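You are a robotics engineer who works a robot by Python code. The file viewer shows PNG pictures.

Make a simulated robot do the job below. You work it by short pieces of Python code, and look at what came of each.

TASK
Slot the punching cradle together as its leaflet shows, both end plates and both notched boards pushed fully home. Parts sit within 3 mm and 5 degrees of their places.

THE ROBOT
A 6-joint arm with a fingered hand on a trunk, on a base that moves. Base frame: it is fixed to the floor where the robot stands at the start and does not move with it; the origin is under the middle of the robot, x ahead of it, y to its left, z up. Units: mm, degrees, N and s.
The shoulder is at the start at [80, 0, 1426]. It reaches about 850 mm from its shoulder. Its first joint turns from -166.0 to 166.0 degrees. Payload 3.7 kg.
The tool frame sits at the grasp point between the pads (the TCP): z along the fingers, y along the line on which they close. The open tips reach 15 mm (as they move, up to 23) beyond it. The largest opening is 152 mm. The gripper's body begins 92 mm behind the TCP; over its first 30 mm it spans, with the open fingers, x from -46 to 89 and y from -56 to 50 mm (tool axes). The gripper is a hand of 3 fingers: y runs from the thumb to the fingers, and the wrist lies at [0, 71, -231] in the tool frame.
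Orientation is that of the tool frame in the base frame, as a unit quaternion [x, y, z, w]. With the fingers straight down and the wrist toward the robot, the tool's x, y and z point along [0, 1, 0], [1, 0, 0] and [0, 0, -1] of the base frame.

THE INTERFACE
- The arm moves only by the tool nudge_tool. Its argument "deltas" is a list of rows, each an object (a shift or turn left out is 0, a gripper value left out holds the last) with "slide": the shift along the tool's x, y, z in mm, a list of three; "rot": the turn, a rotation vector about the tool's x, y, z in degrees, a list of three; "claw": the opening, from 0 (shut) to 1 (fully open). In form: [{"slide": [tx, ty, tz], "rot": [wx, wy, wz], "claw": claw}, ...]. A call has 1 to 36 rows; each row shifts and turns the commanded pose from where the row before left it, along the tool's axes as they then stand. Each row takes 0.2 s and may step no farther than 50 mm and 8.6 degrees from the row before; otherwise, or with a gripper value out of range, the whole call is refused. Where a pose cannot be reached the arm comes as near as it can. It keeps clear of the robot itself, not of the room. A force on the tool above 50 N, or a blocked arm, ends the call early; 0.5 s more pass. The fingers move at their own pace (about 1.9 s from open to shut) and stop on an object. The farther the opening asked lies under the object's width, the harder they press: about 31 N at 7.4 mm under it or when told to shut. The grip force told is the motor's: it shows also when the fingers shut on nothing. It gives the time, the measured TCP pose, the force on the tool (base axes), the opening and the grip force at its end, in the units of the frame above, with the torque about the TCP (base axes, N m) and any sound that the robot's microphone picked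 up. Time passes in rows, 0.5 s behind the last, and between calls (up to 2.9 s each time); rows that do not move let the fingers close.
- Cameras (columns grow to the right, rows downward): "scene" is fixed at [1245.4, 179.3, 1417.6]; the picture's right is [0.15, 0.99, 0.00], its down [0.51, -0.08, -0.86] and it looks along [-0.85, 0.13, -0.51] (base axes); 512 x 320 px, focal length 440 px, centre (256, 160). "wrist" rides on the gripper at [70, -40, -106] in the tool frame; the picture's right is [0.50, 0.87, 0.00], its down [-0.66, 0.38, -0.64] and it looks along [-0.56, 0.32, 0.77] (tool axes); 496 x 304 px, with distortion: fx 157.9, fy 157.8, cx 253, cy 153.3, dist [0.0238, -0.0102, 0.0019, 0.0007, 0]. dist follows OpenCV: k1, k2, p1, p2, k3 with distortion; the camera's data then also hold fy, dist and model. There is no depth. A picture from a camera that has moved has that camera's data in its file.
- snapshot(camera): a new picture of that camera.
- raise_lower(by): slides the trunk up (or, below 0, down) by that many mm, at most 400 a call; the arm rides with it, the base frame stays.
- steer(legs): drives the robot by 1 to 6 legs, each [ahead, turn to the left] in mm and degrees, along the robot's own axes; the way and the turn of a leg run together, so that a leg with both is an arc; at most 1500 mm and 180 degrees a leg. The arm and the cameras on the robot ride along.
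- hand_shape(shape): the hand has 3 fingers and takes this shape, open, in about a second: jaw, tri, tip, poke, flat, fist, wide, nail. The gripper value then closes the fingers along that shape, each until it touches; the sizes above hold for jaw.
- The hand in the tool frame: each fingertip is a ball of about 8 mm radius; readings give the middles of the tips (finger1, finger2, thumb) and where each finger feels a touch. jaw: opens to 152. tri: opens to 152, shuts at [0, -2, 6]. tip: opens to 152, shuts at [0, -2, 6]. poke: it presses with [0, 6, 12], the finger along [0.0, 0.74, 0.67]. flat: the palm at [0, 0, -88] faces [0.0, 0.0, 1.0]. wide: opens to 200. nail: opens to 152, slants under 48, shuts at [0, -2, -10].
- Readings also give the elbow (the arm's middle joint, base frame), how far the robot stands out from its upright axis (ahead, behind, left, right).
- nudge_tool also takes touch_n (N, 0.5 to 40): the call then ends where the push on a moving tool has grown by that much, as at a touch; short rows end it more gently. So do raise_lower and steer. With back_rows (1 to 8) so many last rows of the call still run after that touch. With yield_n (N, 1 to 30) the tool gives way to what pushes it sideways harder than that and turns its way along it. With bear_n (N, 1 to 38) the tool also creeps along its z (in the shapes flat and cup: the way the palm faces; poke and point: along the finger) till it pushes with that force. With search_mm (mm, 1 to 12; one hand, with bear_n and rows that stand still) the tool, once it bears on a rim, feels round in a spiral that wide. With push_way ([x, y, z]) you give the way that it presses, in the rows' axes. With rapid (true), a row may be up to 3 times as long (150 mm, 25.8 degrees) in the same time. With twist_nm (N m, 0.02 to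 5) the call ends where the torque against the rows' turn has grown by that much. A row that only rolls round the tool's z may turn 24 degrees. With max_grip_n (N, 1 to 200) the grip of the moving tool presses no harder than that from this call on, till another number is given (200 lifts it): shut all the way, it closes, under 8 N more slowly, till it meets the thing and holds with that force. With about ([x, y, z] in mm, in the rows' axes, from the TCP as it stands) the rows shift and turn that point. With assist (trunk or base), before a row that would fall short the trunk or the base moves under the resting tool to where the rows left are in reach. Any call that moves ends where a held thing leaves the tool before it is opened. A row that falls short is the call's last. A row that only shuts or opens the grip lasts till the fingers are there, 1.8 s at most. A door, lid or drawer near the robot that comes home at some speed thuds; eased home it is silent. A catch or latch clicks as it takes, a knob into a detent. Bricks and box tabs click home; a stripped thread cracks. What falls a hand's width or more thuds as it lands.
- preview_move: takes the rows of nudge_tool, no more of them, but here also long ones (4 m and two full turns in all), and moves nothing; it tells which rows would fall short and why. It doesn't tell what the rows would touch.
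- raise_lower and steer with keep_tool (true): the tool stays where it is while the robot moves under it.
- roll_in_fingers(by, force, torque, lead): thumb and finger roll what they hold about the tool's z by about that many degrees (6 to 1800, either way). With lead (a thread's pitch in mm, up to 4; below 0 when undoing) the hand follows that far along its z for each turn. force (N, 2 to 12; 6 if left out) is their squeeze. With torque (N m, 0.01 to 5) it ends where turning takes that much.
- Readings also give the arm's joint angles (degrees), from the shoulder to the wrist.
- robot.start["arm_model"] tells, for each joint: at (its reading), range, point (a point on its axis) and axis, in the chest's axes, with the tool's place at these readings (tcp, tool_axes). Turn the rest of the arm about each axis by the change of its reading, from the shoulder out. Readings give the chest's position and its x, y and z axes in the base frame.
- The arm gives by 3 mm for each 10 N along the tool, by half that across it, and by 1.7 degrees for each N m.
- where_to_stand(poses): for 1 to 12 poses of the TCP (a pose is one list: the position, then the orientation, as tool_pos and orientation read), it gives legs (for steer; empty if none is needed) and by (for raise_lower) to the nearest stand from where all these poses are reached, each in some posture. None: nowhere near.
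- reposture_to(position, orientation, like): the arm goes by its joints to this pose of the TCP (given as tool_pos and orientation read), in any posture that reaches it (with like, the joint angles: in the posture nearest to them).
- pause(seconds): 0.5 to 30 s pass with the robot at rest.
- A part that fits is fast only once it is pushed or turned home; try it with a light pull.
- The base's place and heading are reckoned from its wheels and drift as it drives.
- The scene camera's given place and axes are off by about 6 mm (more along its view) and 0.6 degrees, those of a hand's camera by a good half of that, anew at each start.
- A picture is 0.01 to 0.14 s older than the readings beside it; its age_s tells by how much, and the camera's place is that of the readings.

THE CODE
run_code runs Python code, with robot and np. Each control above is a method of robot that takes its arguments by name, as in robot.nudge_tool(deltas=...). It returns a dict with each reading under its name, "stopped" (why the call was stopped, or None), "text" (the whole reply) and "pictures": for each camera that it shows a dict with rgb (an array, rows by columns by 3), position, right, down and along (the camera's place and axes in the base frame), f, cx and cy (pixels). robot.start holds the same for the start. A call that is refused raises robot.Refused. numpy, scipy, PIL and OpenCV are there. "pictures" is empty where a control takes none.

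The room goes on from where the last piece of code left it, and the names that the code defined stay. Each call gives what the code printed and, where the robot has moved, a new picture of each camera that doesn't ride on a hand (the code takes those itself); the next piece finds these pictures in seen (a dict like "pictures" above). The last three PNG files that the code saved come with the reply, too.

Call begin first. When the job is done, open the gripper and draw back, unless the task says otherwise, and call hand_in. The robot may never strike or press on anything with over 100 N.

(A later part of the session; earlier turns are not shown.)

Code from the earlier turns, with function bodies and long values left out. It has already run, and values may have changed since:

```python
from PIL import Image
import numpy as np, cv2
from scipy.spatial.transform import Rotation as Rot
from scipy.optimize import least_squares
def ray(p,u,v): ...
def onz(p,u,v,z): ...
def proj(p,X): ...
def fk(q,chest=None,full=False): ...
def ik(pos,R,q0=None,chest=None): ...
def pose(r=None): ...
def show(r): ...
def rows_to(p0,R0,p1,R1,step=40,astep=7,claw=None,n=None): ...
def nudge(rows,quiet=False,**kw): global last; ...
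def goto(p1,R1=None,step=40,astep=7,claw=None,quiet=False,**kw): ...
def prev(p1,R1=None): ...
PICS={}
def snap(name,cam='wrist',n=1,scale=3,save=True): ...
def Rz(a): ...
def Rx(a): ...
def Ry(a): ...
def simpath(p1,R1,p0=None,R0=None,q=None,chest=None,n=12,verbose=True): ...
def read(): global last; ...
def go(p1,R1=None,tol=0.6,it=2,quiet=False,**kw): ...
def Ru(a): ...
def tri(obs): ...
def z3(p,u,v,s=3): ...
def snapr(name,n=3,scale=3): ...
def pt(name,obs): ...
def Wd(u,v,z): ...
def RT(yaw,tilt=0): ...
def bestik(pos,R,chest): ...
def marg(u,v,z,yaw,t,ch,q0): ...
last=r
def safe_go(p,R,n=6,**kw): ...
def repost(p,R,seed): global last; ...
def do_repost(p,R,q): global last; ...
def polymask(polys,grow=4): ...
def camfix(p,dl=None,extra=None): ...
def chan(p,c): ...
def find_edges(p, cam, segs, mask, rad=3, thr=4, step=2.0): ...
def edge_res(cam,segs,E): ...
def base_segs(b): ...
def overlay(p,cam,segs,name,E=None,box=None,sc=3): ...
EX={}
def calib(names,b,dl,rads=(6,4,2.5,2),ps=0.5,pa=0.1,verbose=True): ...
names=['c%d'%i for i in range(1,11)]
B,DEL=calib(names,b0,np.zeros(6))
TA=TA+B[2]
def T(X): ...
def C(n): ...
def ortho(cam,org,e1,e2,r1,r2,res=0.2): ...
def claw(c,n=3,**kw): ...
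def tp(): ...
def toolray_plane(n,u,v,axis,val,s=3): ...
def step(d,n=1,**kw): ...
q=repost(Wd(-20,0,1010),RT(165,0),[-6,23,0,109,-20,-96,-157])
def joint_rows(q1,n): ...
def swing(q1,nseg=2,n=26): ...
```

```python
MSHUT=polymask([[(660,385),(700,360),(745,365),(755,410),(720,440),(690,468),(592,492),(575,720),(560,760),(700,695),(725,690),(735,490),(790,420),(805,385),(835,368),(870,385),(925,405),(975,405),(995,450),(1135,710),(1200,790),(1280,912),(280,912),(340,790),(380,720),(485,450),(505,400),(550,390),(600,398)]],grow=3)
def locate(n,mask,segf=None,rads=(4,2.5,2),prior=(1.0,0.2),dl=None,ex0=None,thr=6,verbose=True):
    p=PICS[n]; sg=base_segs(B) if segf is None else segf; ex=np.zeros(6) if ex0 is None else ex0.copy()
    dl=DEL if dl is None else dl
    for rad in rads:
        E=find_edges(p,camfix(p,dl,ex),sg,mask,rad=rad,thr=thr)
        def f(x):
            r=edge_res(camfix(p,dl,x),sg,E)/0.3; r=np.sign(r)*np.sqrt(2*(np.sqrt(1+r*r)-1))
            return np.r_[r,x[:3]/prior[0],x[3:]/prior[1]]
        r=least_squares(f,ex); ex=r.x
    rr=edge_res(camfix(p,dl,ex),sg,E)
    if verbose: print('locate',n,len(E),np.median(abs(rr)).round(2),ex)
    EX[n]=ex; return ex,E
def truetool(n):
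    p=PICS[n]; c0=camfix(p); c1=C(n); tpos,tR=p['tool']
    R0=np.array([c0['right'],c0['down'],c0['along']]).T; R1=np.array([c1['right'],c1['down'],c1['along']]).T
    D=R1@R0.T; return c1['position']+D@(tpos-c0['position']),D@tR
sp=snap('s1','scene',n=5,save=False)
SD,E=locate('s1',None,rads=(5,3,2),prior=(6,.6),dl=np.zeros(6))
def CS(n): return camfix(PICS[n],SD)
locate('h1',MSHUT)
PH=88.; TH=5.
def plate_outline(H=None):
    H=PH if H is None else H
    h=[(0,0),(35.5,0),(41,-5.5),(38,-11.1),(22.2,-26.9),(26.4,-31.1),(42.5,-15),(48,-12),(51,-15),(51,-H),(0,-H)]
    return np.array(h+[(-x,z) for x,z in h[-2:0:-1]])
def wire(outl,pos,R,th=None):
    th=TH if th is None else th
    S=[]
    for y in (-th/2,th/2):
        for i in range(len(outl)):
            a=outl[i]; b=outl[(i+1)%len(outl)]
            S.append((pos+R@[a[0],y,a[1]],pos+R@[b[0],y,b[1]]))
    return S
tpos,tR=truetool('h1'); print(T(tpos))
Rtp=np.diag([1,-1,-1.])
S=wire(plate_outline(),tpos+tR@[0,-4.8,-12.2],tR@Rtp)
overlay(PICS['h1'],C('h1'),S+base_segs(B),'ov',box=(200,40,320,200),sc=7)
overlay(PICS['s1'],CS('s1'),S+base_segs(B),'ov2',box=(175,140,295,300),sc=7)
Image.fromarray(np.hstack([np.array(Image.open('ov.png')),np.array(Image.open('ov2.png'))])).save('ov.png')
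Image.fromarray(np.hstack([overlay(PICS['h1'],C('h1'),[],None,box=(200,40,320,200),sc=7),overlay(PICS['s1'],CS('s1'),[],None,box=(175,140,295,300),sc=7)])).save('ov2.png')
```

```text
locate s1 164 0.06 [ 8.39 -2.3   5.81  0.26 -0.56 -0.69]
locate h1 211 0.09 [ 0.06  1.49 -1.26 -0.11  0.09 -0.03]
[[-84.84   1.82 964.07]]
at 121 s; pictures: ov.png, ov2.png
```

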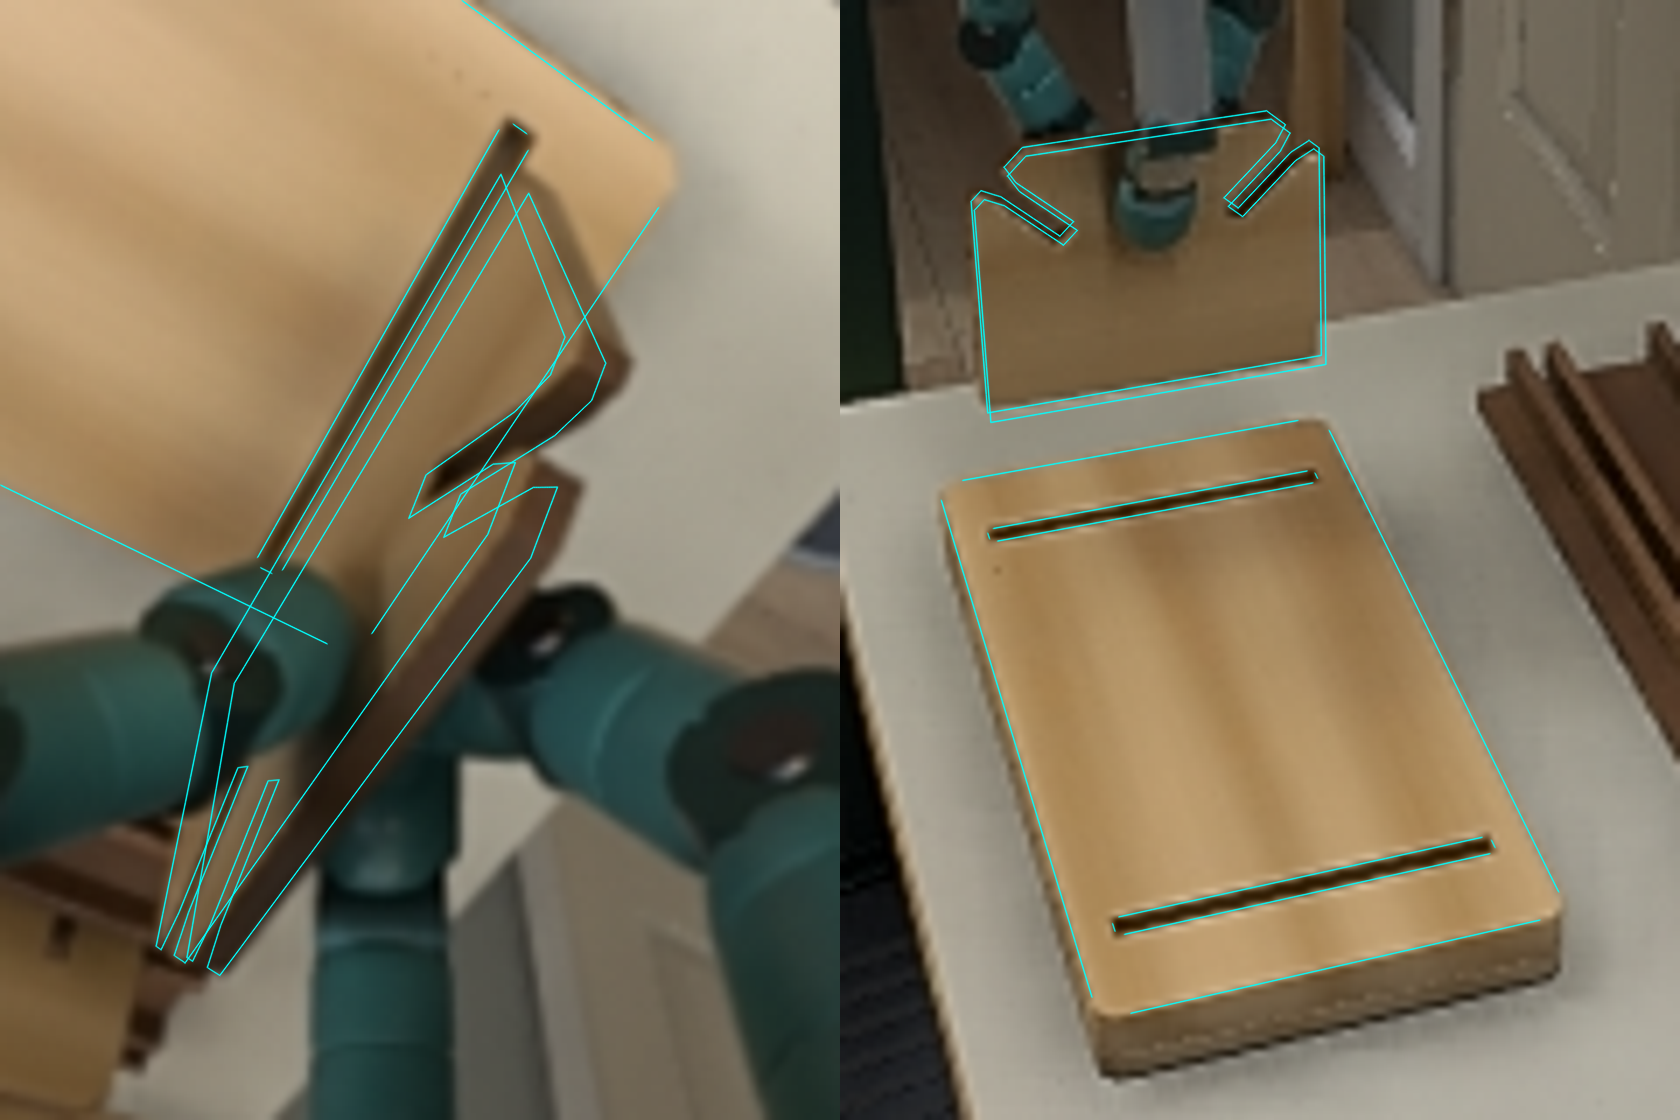

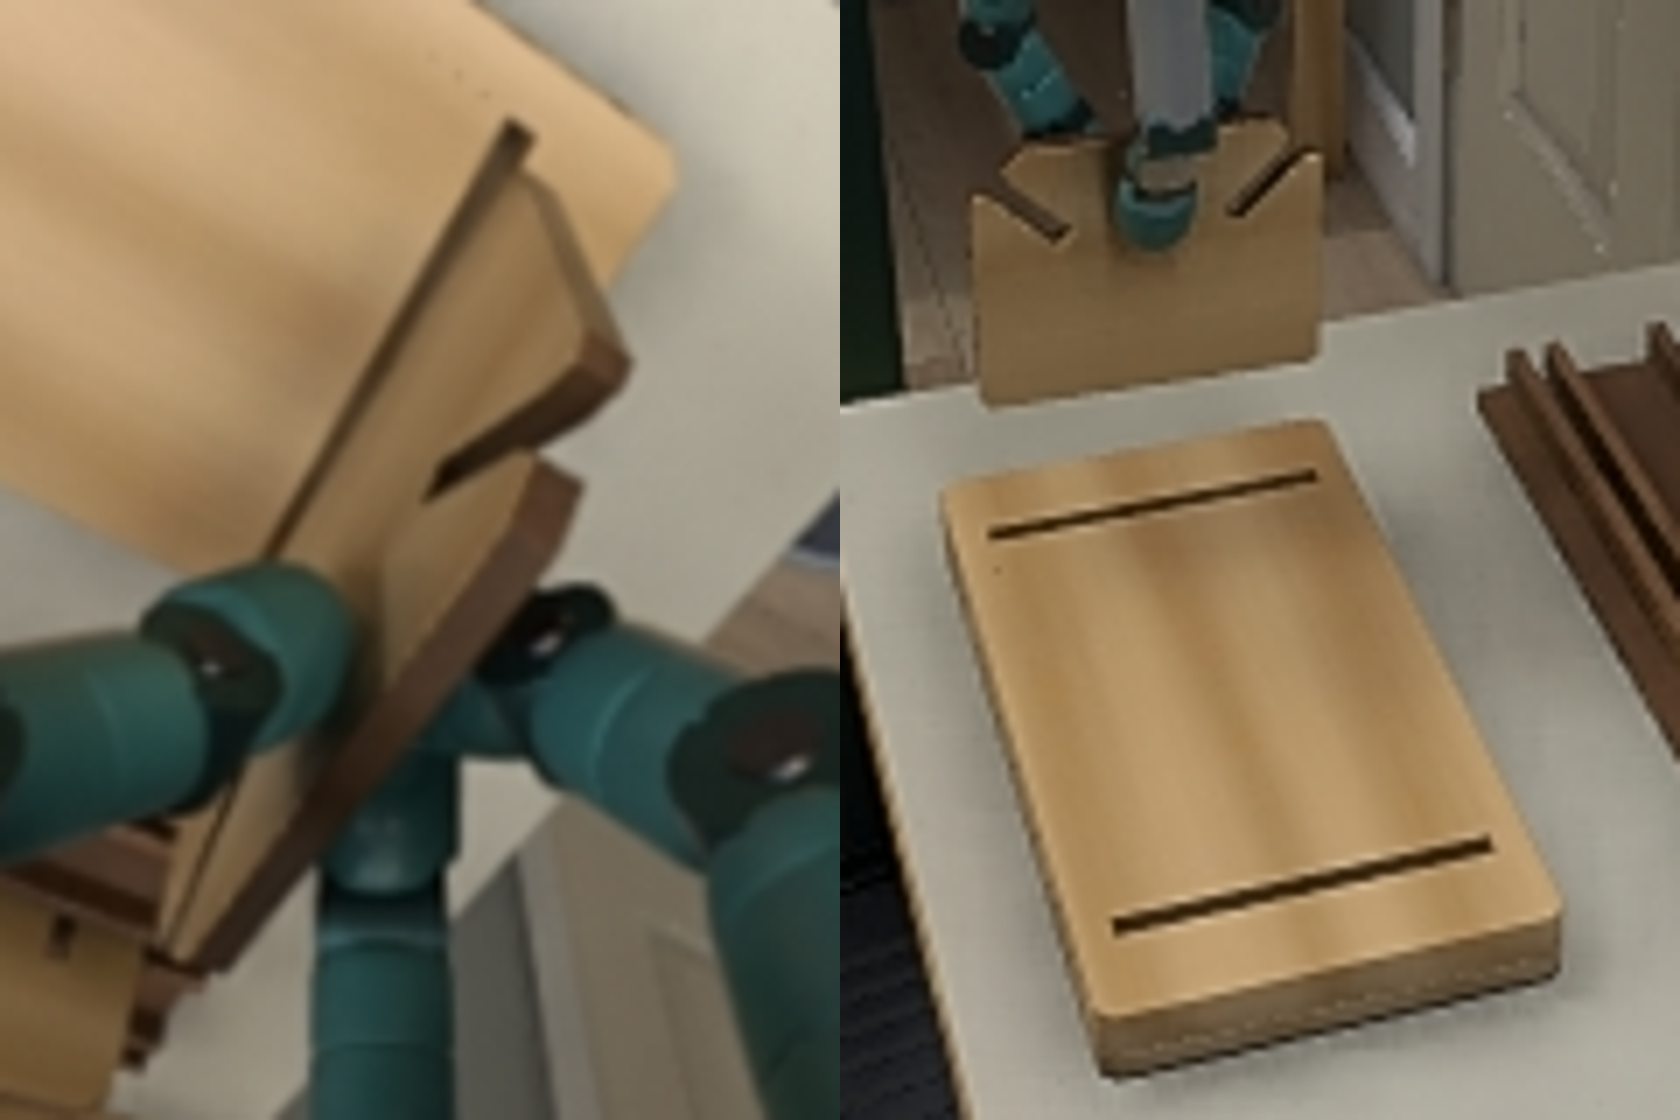

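```python
def prism_segs(outl,pos,R,th,cp,use=None,backuse=None,trim=1.0):
    # fixed list; visibility decided by cp at search time
    S=[]; n=len(outl)
    area=sum(outl[i][0]*outl[(i+1)%n][1]-outl[(i+1)%n][0]*outl[i][1] for i in range(n))
    for sy in (-1,1):
        for i in range(n):
            a=outl[i]; b=outl[(i+1)%n]; d=(b-a); L=np.linalg.norm(d); d=d/L
            nr=np.array([d[1],-d[0]])*np.sign(area); tr=min(trim,L/3)
            a2=a+d*tr; b2=b-d*tr
            A=pos+R@[a2[0],sy*th/2,a2[1]]; Bq=pos+R@[b2[0],sy*th/2,b2[1]]; N=R@[nr[0],0,nr[1]]
            def vis(c,A=A,N=N,sy=sy,i=i):
                if use is not None and i not in use: return False
                front=(c-A)@R[:,1]*sy>0
                if front: return True
                return (c-A)@N>0 and (backuse is None or i in backuse)
            S.append((A,Bq,-N+0.01*R[:,1]*sy,'g',0,vis))
    return S
def plate_outline(H=None,w=51.,sx=24.3,sz=-29.,sw=6.2):
    H=PH if H is None else H
    d=np.array([1,1])/2**.5; n=np.array([-1,1])/2**.5; c=np.array([sx,sz])
    h=[(35.5,0),(41,-5.5),c+n*sw/2+d*22,c+n*sw/2,c-n*sw/2,c-n*sw/2+d*22,(48,-12),(w,-15),(w,-H+3),(w-2,-H)]
    h=[np.array(x,float) for x in h]
    return np.array(h+[(-x,z) for x,z in h[::-1]])
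PUSE=[0,2,3,4,7,9,11,14,15,16,18,19]; PBACK=[0,7,9,11,18,19]
def xf(x,pos,R): return pos+R@x[:3], R@Rot.from_rotvec(np.radians(x[3:6])).as_matrix()
def fit_part(obs,segfun,x0,sig,rads=(3,2,1.5),thr=5,verbose=True):
    # obs: list of (name,cam,mask,framepos,frameR,weight)
    x=np.array(x0,float); x0=x.copy(); sig=np.array(sig,float)
    for rad in rads:
        Es=[find_edges(PICS[o[0]],o[1],segfun(x,o[3],o[4]),o[2],rad=rad,thr=thr,step=1.5) for o in obs]
        def f(x):
            r=np.concatenate([edge_res(o[1],segfun(x,o[3],o[4]),E) for o,E in zip(obs,Es)])/0.3
            r=np.sign(r)*np.sqrt(np.log1p(r*r))
            return np.r_[r,(x-x0)/sig]
        r=least_squares(f,x,max_nfev=30); x=r.x
    sd=np.sqrt(np.diag(np.linalg.inv(r.jac.T@r.jac)))
    if verbose:
        print('fit',x,'\n sd',sd)
        for o,E in zip(obs,Es): print('  ',o[0],len(E),np.median(abs(edge_res(o[1],segfun(x,o[3],o[4]),E))).round(2))
    return x,Es
def plate_segs(x,fp,fR):
    p,R=xf(x,fp,fR); return prism_segs(plate_outline(x[6],x[8]),p,R@Rtp,x[7],None,PUSE,PBACK)
def smask(polys):
    m=np.zeros((320,512),np.uint8)
    for pl in polys: cv2.fillPoly(m,[np.array(pl,np.int32)],1)
    return m>0
obs=[('h1',C('h1'),MSHUT,*truetool('h1')),('g4',C('g4'),MSHUT,*PICS['g4']['tool']),('s1',CS('s1'),smask([[(200,140),(240,140),(240,160),(228,164),(228,177),(212,177),(212,164),(200,164)]]),*truetool('h1'))]
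XP,Es=fit_part(obs,plate_segs,[1,-3.3,-12.2,0,0,0,85,5.8,51],[3,3,3,2,2,2,4,1,1])
Image.fromarray(np.hstack([overlay(PICS[o[0]],o[1],plate_segs(XP,o[3],o[4]),None,E,box=b,sc=7) for o,E,b in zip(obs,Es,((210,40,310,200),(210,40,310,200),(180,130,260,290)))])).save('ov.png')
```

```text
fit [  0.7   -3.98 -11.52   0.49   1.23   0.39  83.89   6.17  51.74] 
 sd [0.12 0.11 0.25 0.09 0.12 0.06 0.3  0.07 0.09]
   h1 149 0.22
   g4 138 0.18
   s1 110 0.2
at 121 s; pictures: ov.png
```

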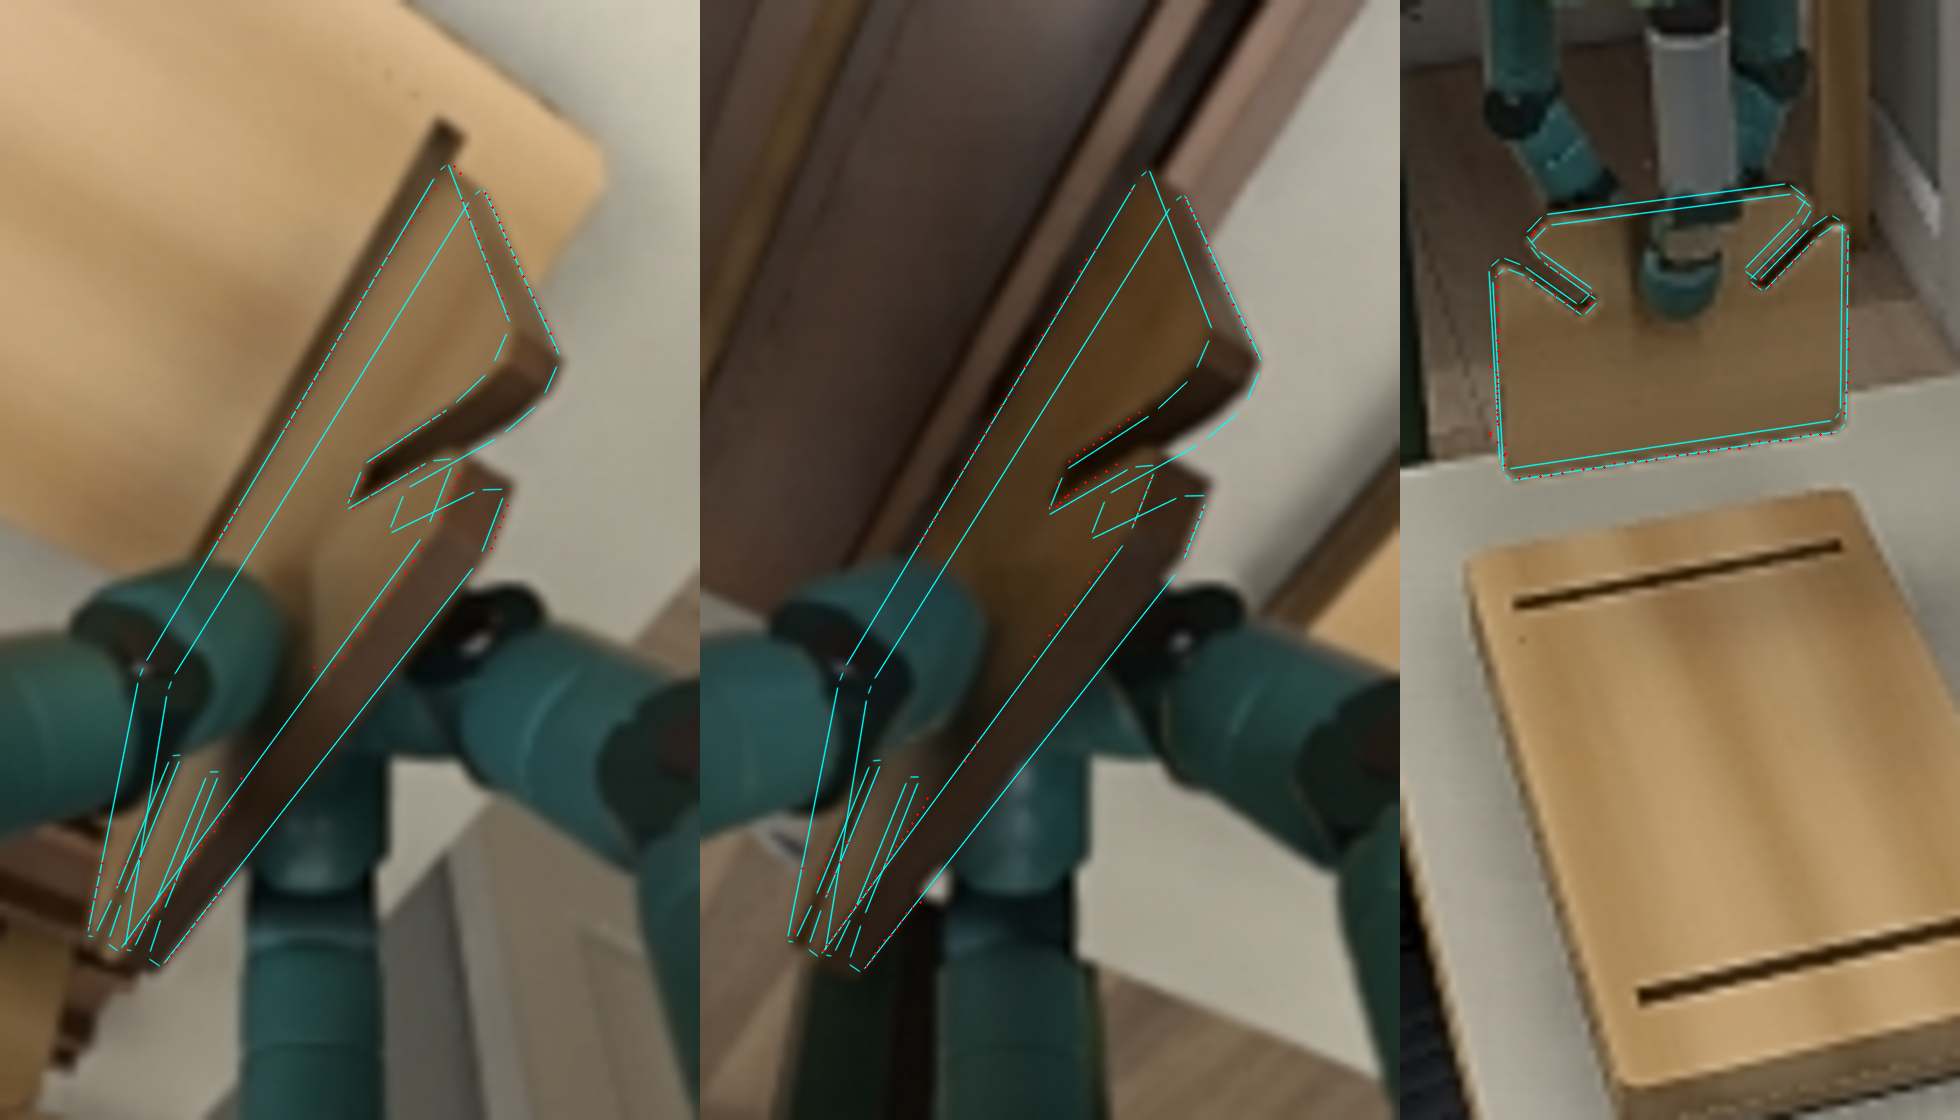

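```python
def camR(c): 
    U,_,Vt=np.linalg.svd(np.array([c['right'],c['down'],c['along']]).T); return U@Vt
ms=[(PICS[n]['tool'][1].T@(PICS[n]['position']-PICS[n]['tool'][0]),Rot.from_matrix(PICS[n]['tool'][1].T@camR(PICS[n]))) for n in names+['g1','h1']]
MP=np.mean([m[0] for m in ms],0); MR=Rot.concatenate([m[1] for m in ms]).mean().as_matrix(); print(MP,np.std([m[0] for m in ms],0))
MP2=MP+MR@DEL[:3]; MR2=MR@Rot.from_rotvec(np.radians(DEL[3:])).as_matrix()
def truetool(n):
    c=C(n); R=camR(c)@MR2.T; return c['position']-R@MP2,R
obs=[('h1',C('h1'),MSHUT,*truetool('h1')),('g4',C('g4'),MSHUT,*truetool('g4')),('s1',CS('s1'),smask([[(200,140),(240,140),(240,160),(228,164),(228,177),(212,177),(212,164),(200,164)]]),*truetool('h1'))]
XP,Es=fit_part(obs,plate_segs,[1,-3.3,-12.2,0,0,0,85,5.8,51],[3,3,3,2,2,2,4,1,.1],rads=(2.5,2,1.5,1.5))
Image.fromarray(np.hstack([overlay(PICS[o[0]],o[1],plate_segs(XP,o[3],o[4]),None,E,box=b,sc=7) for o,E,b in zip(obs,Es,((210,40,310,200),(210,40,310,200),(180,130,260,290)))])).save('ov.png')
```

```text
[  70.51  -40.26 -104.14] [1.02 0.67 0.78]
fit [  0.09  -3.77 -11.64   0.63   0.98   0.49  83.7    6.08  51.16] 
 sd [0.12 0.13 0.3  0.1  0.13 0.07 0.34 0.07 0.08]
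   h1 157 0.22
   g4 131 0.24
   s1 108 0.27
at 121 s; pictures: ov.png
```

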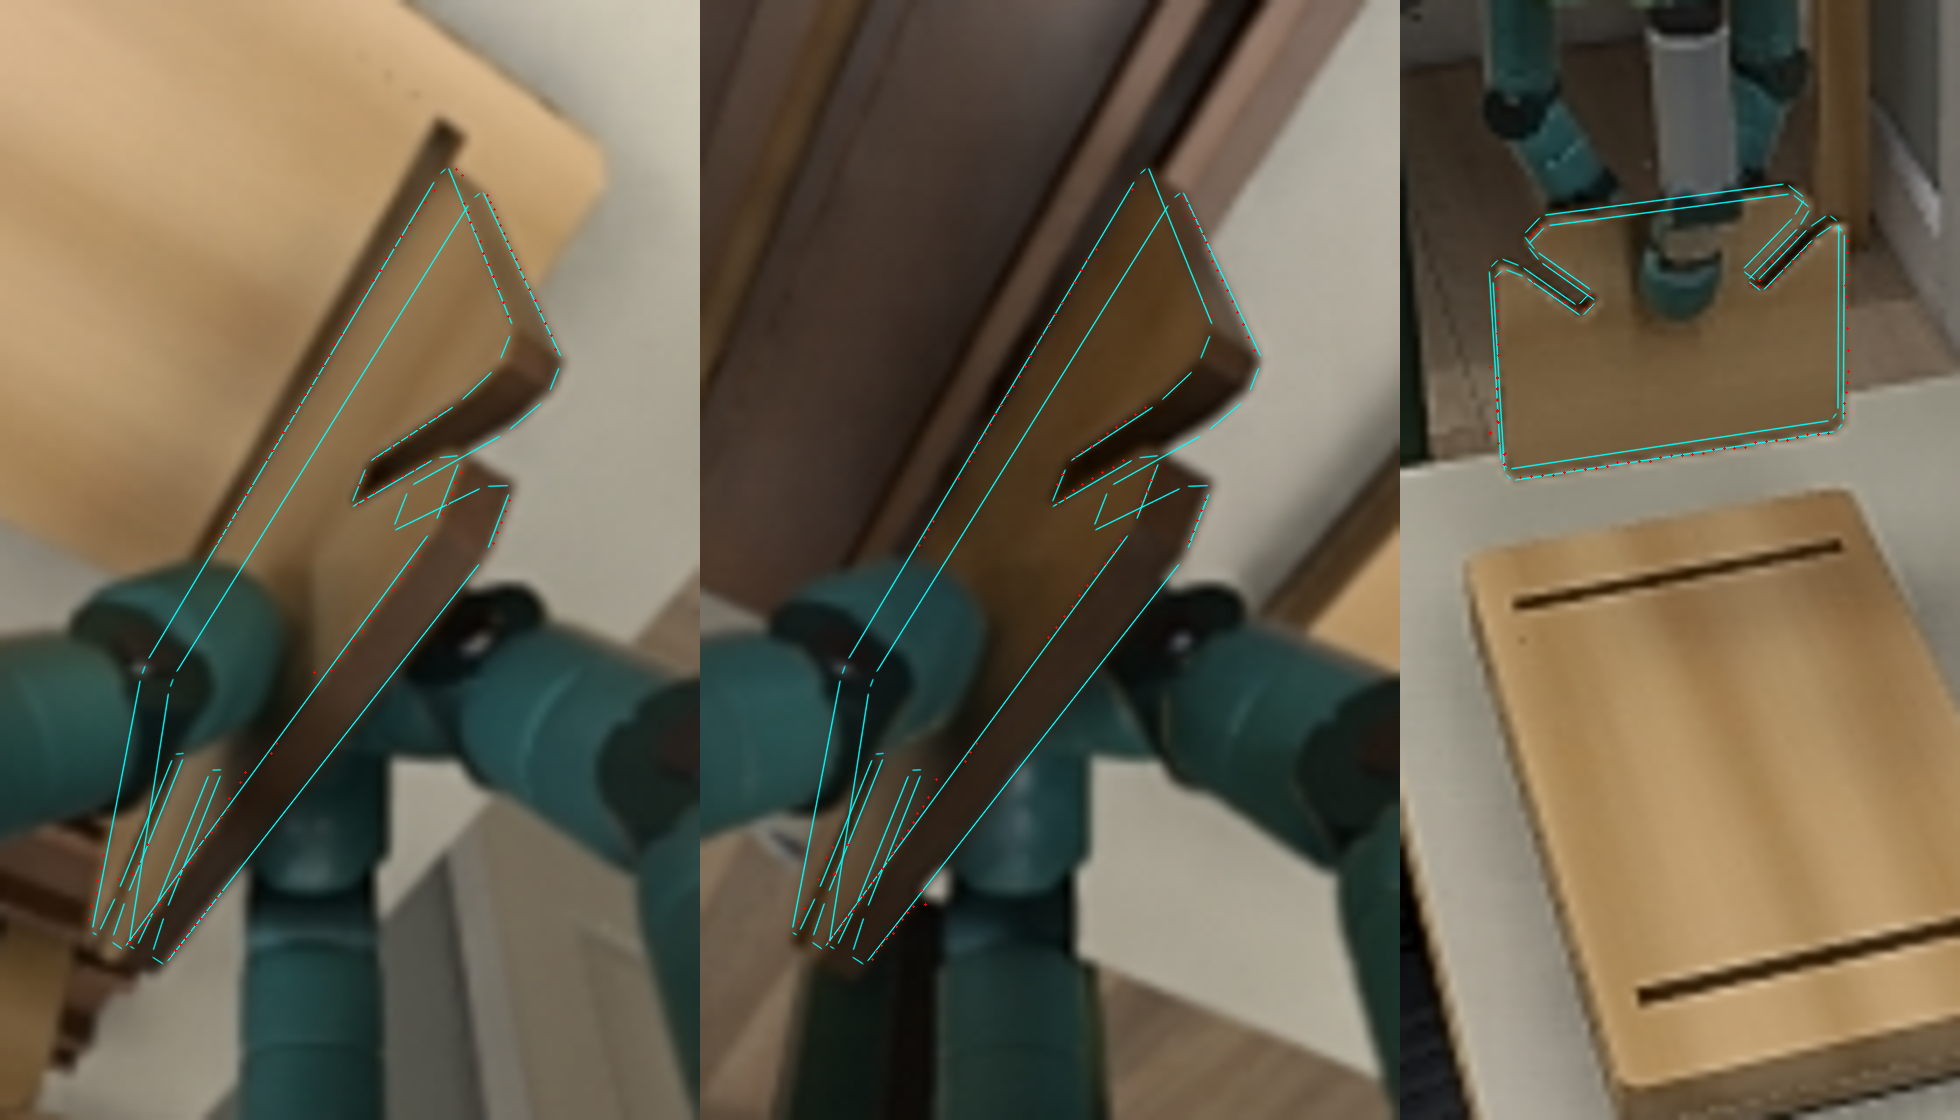

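```python
def hullmask(cam,pts,grow=3,shape=(304,496)):
    m=np.zeros(shape,np.uint8); x=proj(cam,pts); cv2.fillConvexPoly(m,cv2.convexHull(np.clip(x,-2000,2000).round().astype(np.int32)),1)
    return cv2.dilate(m,np.ones((2*grow+1,)*2,np.uint8))>0
def segpts(S): return np.array([s[0]+(s[1]-s[0])*t for s in S for t in (0,.25,.5,.75,1)])
STATIC=[]   # lists of points of parts already placed, to be masked
def look(n,heldf=None,hm=None,nn=2,verbose=False):
    snap(n,n=nn,save=False); EX.pop(n,None)
    m=(MSHUT if hm is None else hm).copy()
    if heldf: m|=hullmask(C(n),segpts(heldf(*truetool(n))),4)
    for pts in STATIC: m|=hullmask(C(n),pts,4)
    locate(n,m,verbose=verbose,prior=(1.0,0.15))
    return truetool(n)
def relmove(p0,R0,p1,R1,quiet=True,step=25,astep=4,**kw):
    rows=rows_to(p0,R0,p1,R1,step,astep); r=nudge(rows,quiet=quiet,**kw)
    if r['stopped']: print('STOP',r['stopped'])
    read(); return r
def perr(p,R,pt_,Rt): return (p-pt_)@Rz(TA), np.degrees(Rot.from_matrix(Rz(TA).T@R@Rt.T@Rz(TA)).as_rotvec())
def part_to_tool(x,pp,PR):
    Rrel=Rot.from_rotvec(np.radians(x[3:6])).as_matrix()@Rtp
    R=PR@Rrel.T; return pp-R@x[:3],R
def tool_to_part(x,p,R):
    a,b=xf(x,p,R); return a,b@Rtp
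def servo(x,pp,PR,heldf,H,name='sv',it=4,tol=0.3,atol=0.15,**kw):
    tp_,tR_=part_to_tool(x,pp,PR)
    for i in range(it+1):
        p,R=look(name,heldf); a,b=tool_to_part(x,p,R)
        e,ang=perr(a-b[:,2]*H,b,pp-PR[:,2]*H,PR); print(' lead-edge err',e,'ang',ang,'ex',EX[name])
        if (abs(e).max()<tol and abs(ang).max()<atol) or i==it: break
        r=relmove(p,R,tp_,tR_,**kw)
        if r['stopped']: break
    return p,R
ZB=B[3]; PH=XP[6]
PRp=Rz(TA-90)
heldP=lambda p,R: plate_segs(XP,p,R)
servo(XP,Wd(-85.05,0,ZB+6+PH),PRp,heldP,PH,it=4)
snap('s2','scene',n=3,save=False)
def duo(n,sn,S,b1=(190,40,320,200),b2=(170,140,300,300),sc=7,name='ov'):
    Image.fromarray(np.hstack([overlay(PICS[n],C(n),S,None,box=b1,sc=sc),overlay(PICS[sn],CS(sn),S,None,box=b2,sc=sc)])).save(name+'.png')
duo('sv','s2',heldP(*truetool('sv'))+base_segs(B)); duo('sv','s2',[],name='ov2')
```

```text
lead-edge err [ 4.95 -0.39 43.34] ang [-1.09 -0.7  -0.63] ex [-0.21  1.5  -0.37 -0.03  0.02 -0.02]
 lead-edge err [-0.21 -0.66 -1.47] ang [-0.11  0.25  0.02] ex [ 0.09  0.56 -0.36  0.01 -0.   -0.04]
 lead-edge err [-0.45 -0.55  0.32] ang [-0.26 -0.22  0.02] ex [-0.48 -0.83  0.05  0.09 -0.01 -0.03]
 lead-edge err [-0.7   0.28 -0.68] ang [0.47 0.18 0.04] ex [ 0.32  0.19 -0.28  0.05  0.05 -0.02]
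 lead-edge err [-0.53  0.05  0.14] ang [-0.14 -0.19  0.05] ex [-0.09  0.39  0.25 -0.01  0.01 -0.09]
at 127 s; pictures: scene, ov.png, ov2.png
```

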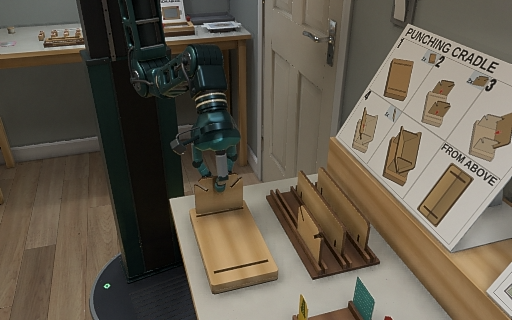

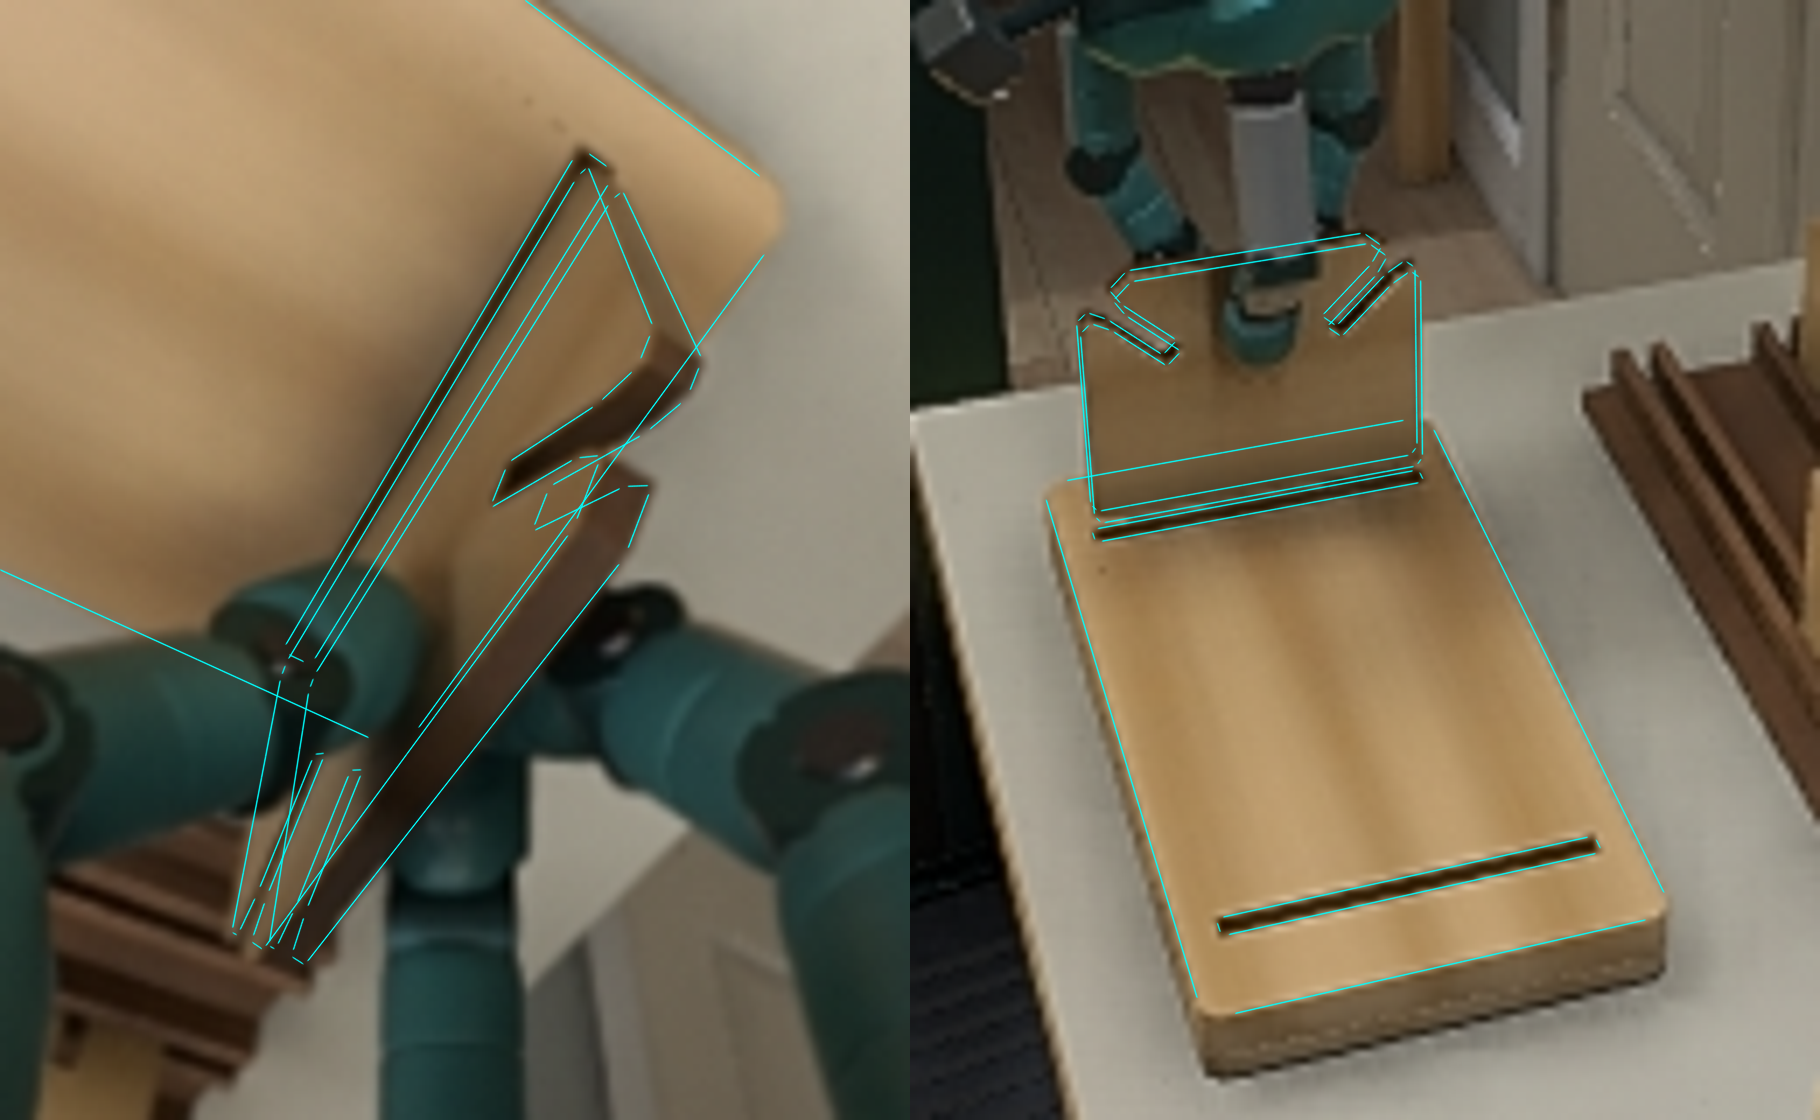

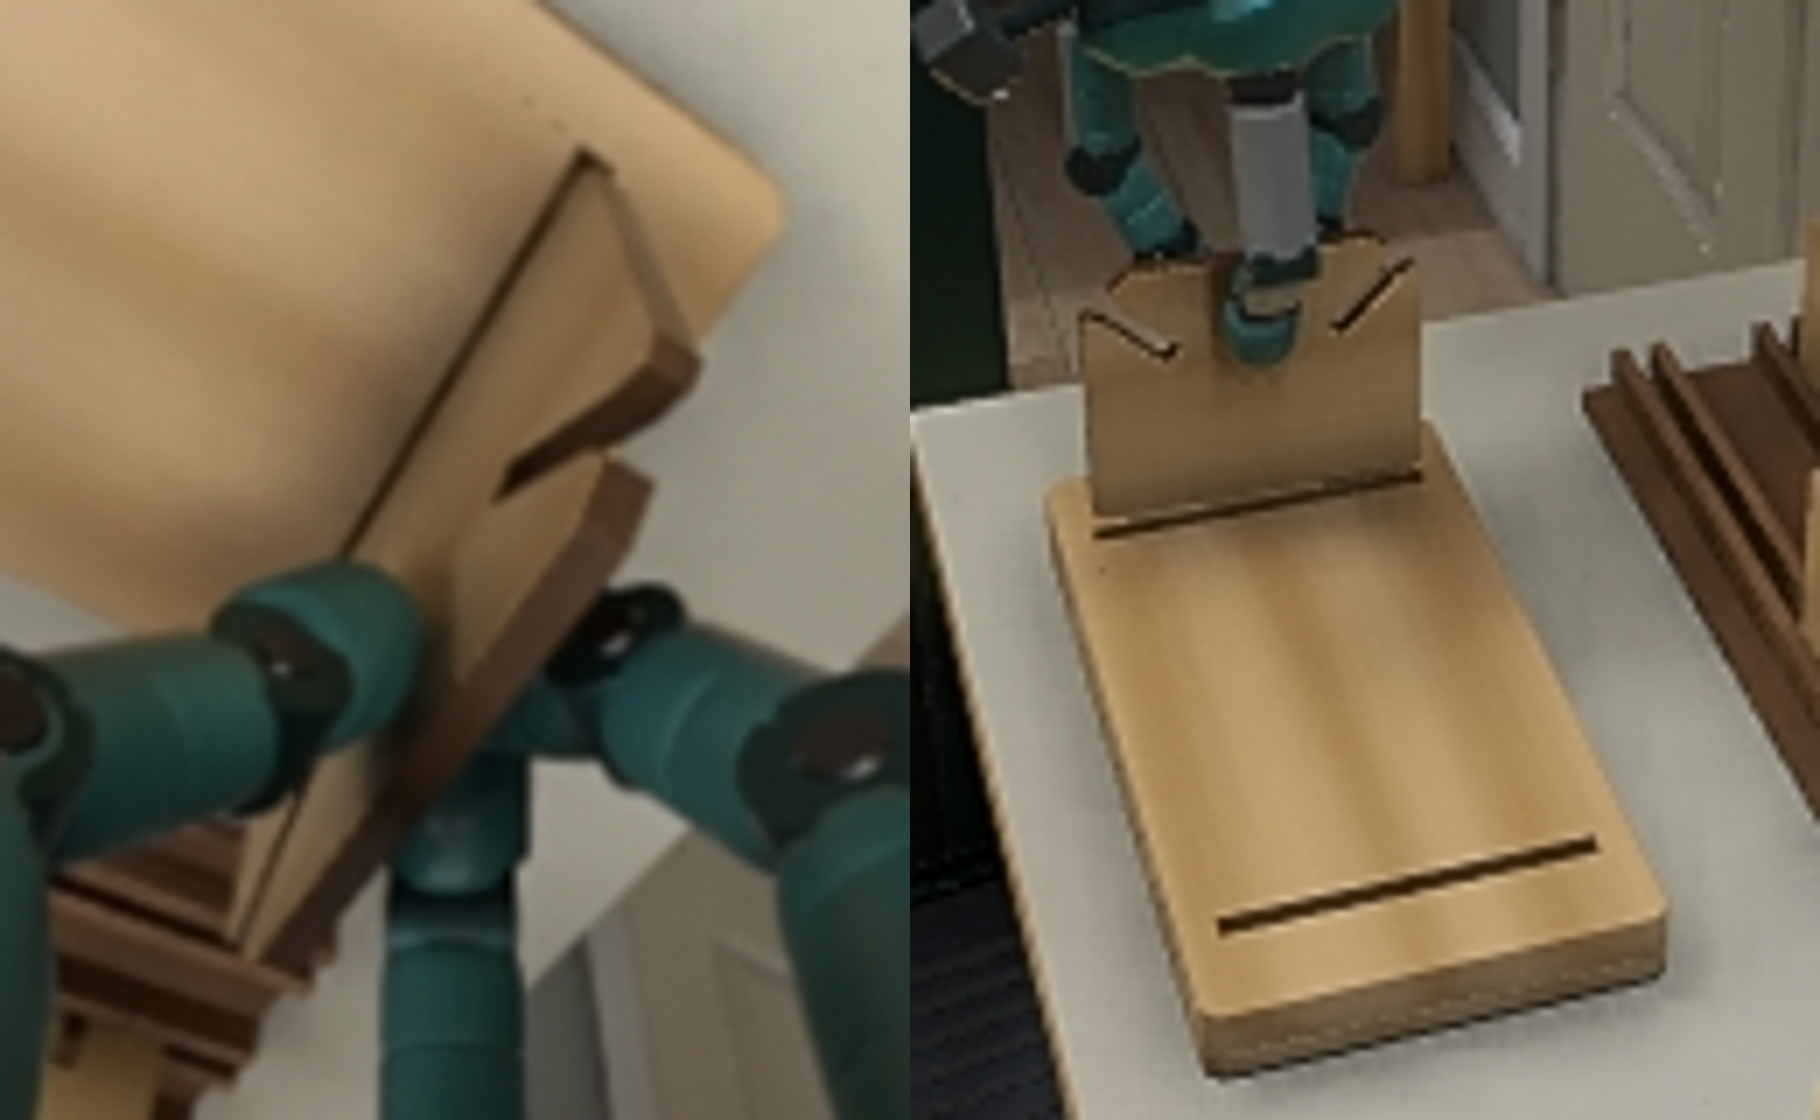

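```python
def Ft(r=None):
    r=last if r is None else r
    return np.array(r.get('mean force',r['wrist_force']))@Rz(TA)
def trows(d,n,R=None):
    R=pose()[1] if R is None else R; dv=Rz(TA)@np.array(d,float)
    return [{'slide':[float(x) for x in R.T@dv/n]} for i in range(n)]
def pstate(x,heldf,H,name='sv'):
    p,R=look(name,heldf); a,b=tool_to_part(x,p,R)
    print('lead edge',T(a-b[:,2]*H)[0],'F',Ft(),'Tq',np.array(last['ft_torque'])@Rz(TA),'ex',EX[name]); return a,b
r=nudge(trows([0.5,0,-2],1)+trows([0,0,-10],10),touch_n=3); read()
a,b=pstate(XP,heldP,PH)
snap('s2','scene',n=3,save=False)
duo('sv','s2',heldP(*truetool('sv'))+base_segs(B)); duo('sv','s2',[],name='ov2')
```

```text
t 128.9 pos [476.0, 214.3, 912.1] q [0.767, -0.641, -0.009, -0.001] F [-0.4, -0.9, -0.7] T [0.03, -0.03, -0.03] open 6.4 grip 30.5 J [-9.1, 1.1, 0.0, 117.1, -11.5, -80.3, -162.7] stopped stopped in row 9: the force on the tool changed by as much as was asked; the commanded pose now lies on the row's line, as far along as the tool got
lead edge [-86.15  -0.78 840.93] F [-0.04 -0.    0.44] Tq [0.04 0.04 0.  ] ex [ 0.71 -0.66 -0.78  0.13  0.01 -0.01]
at 129 s; pictures: scene, ov.png, ov2.png
```

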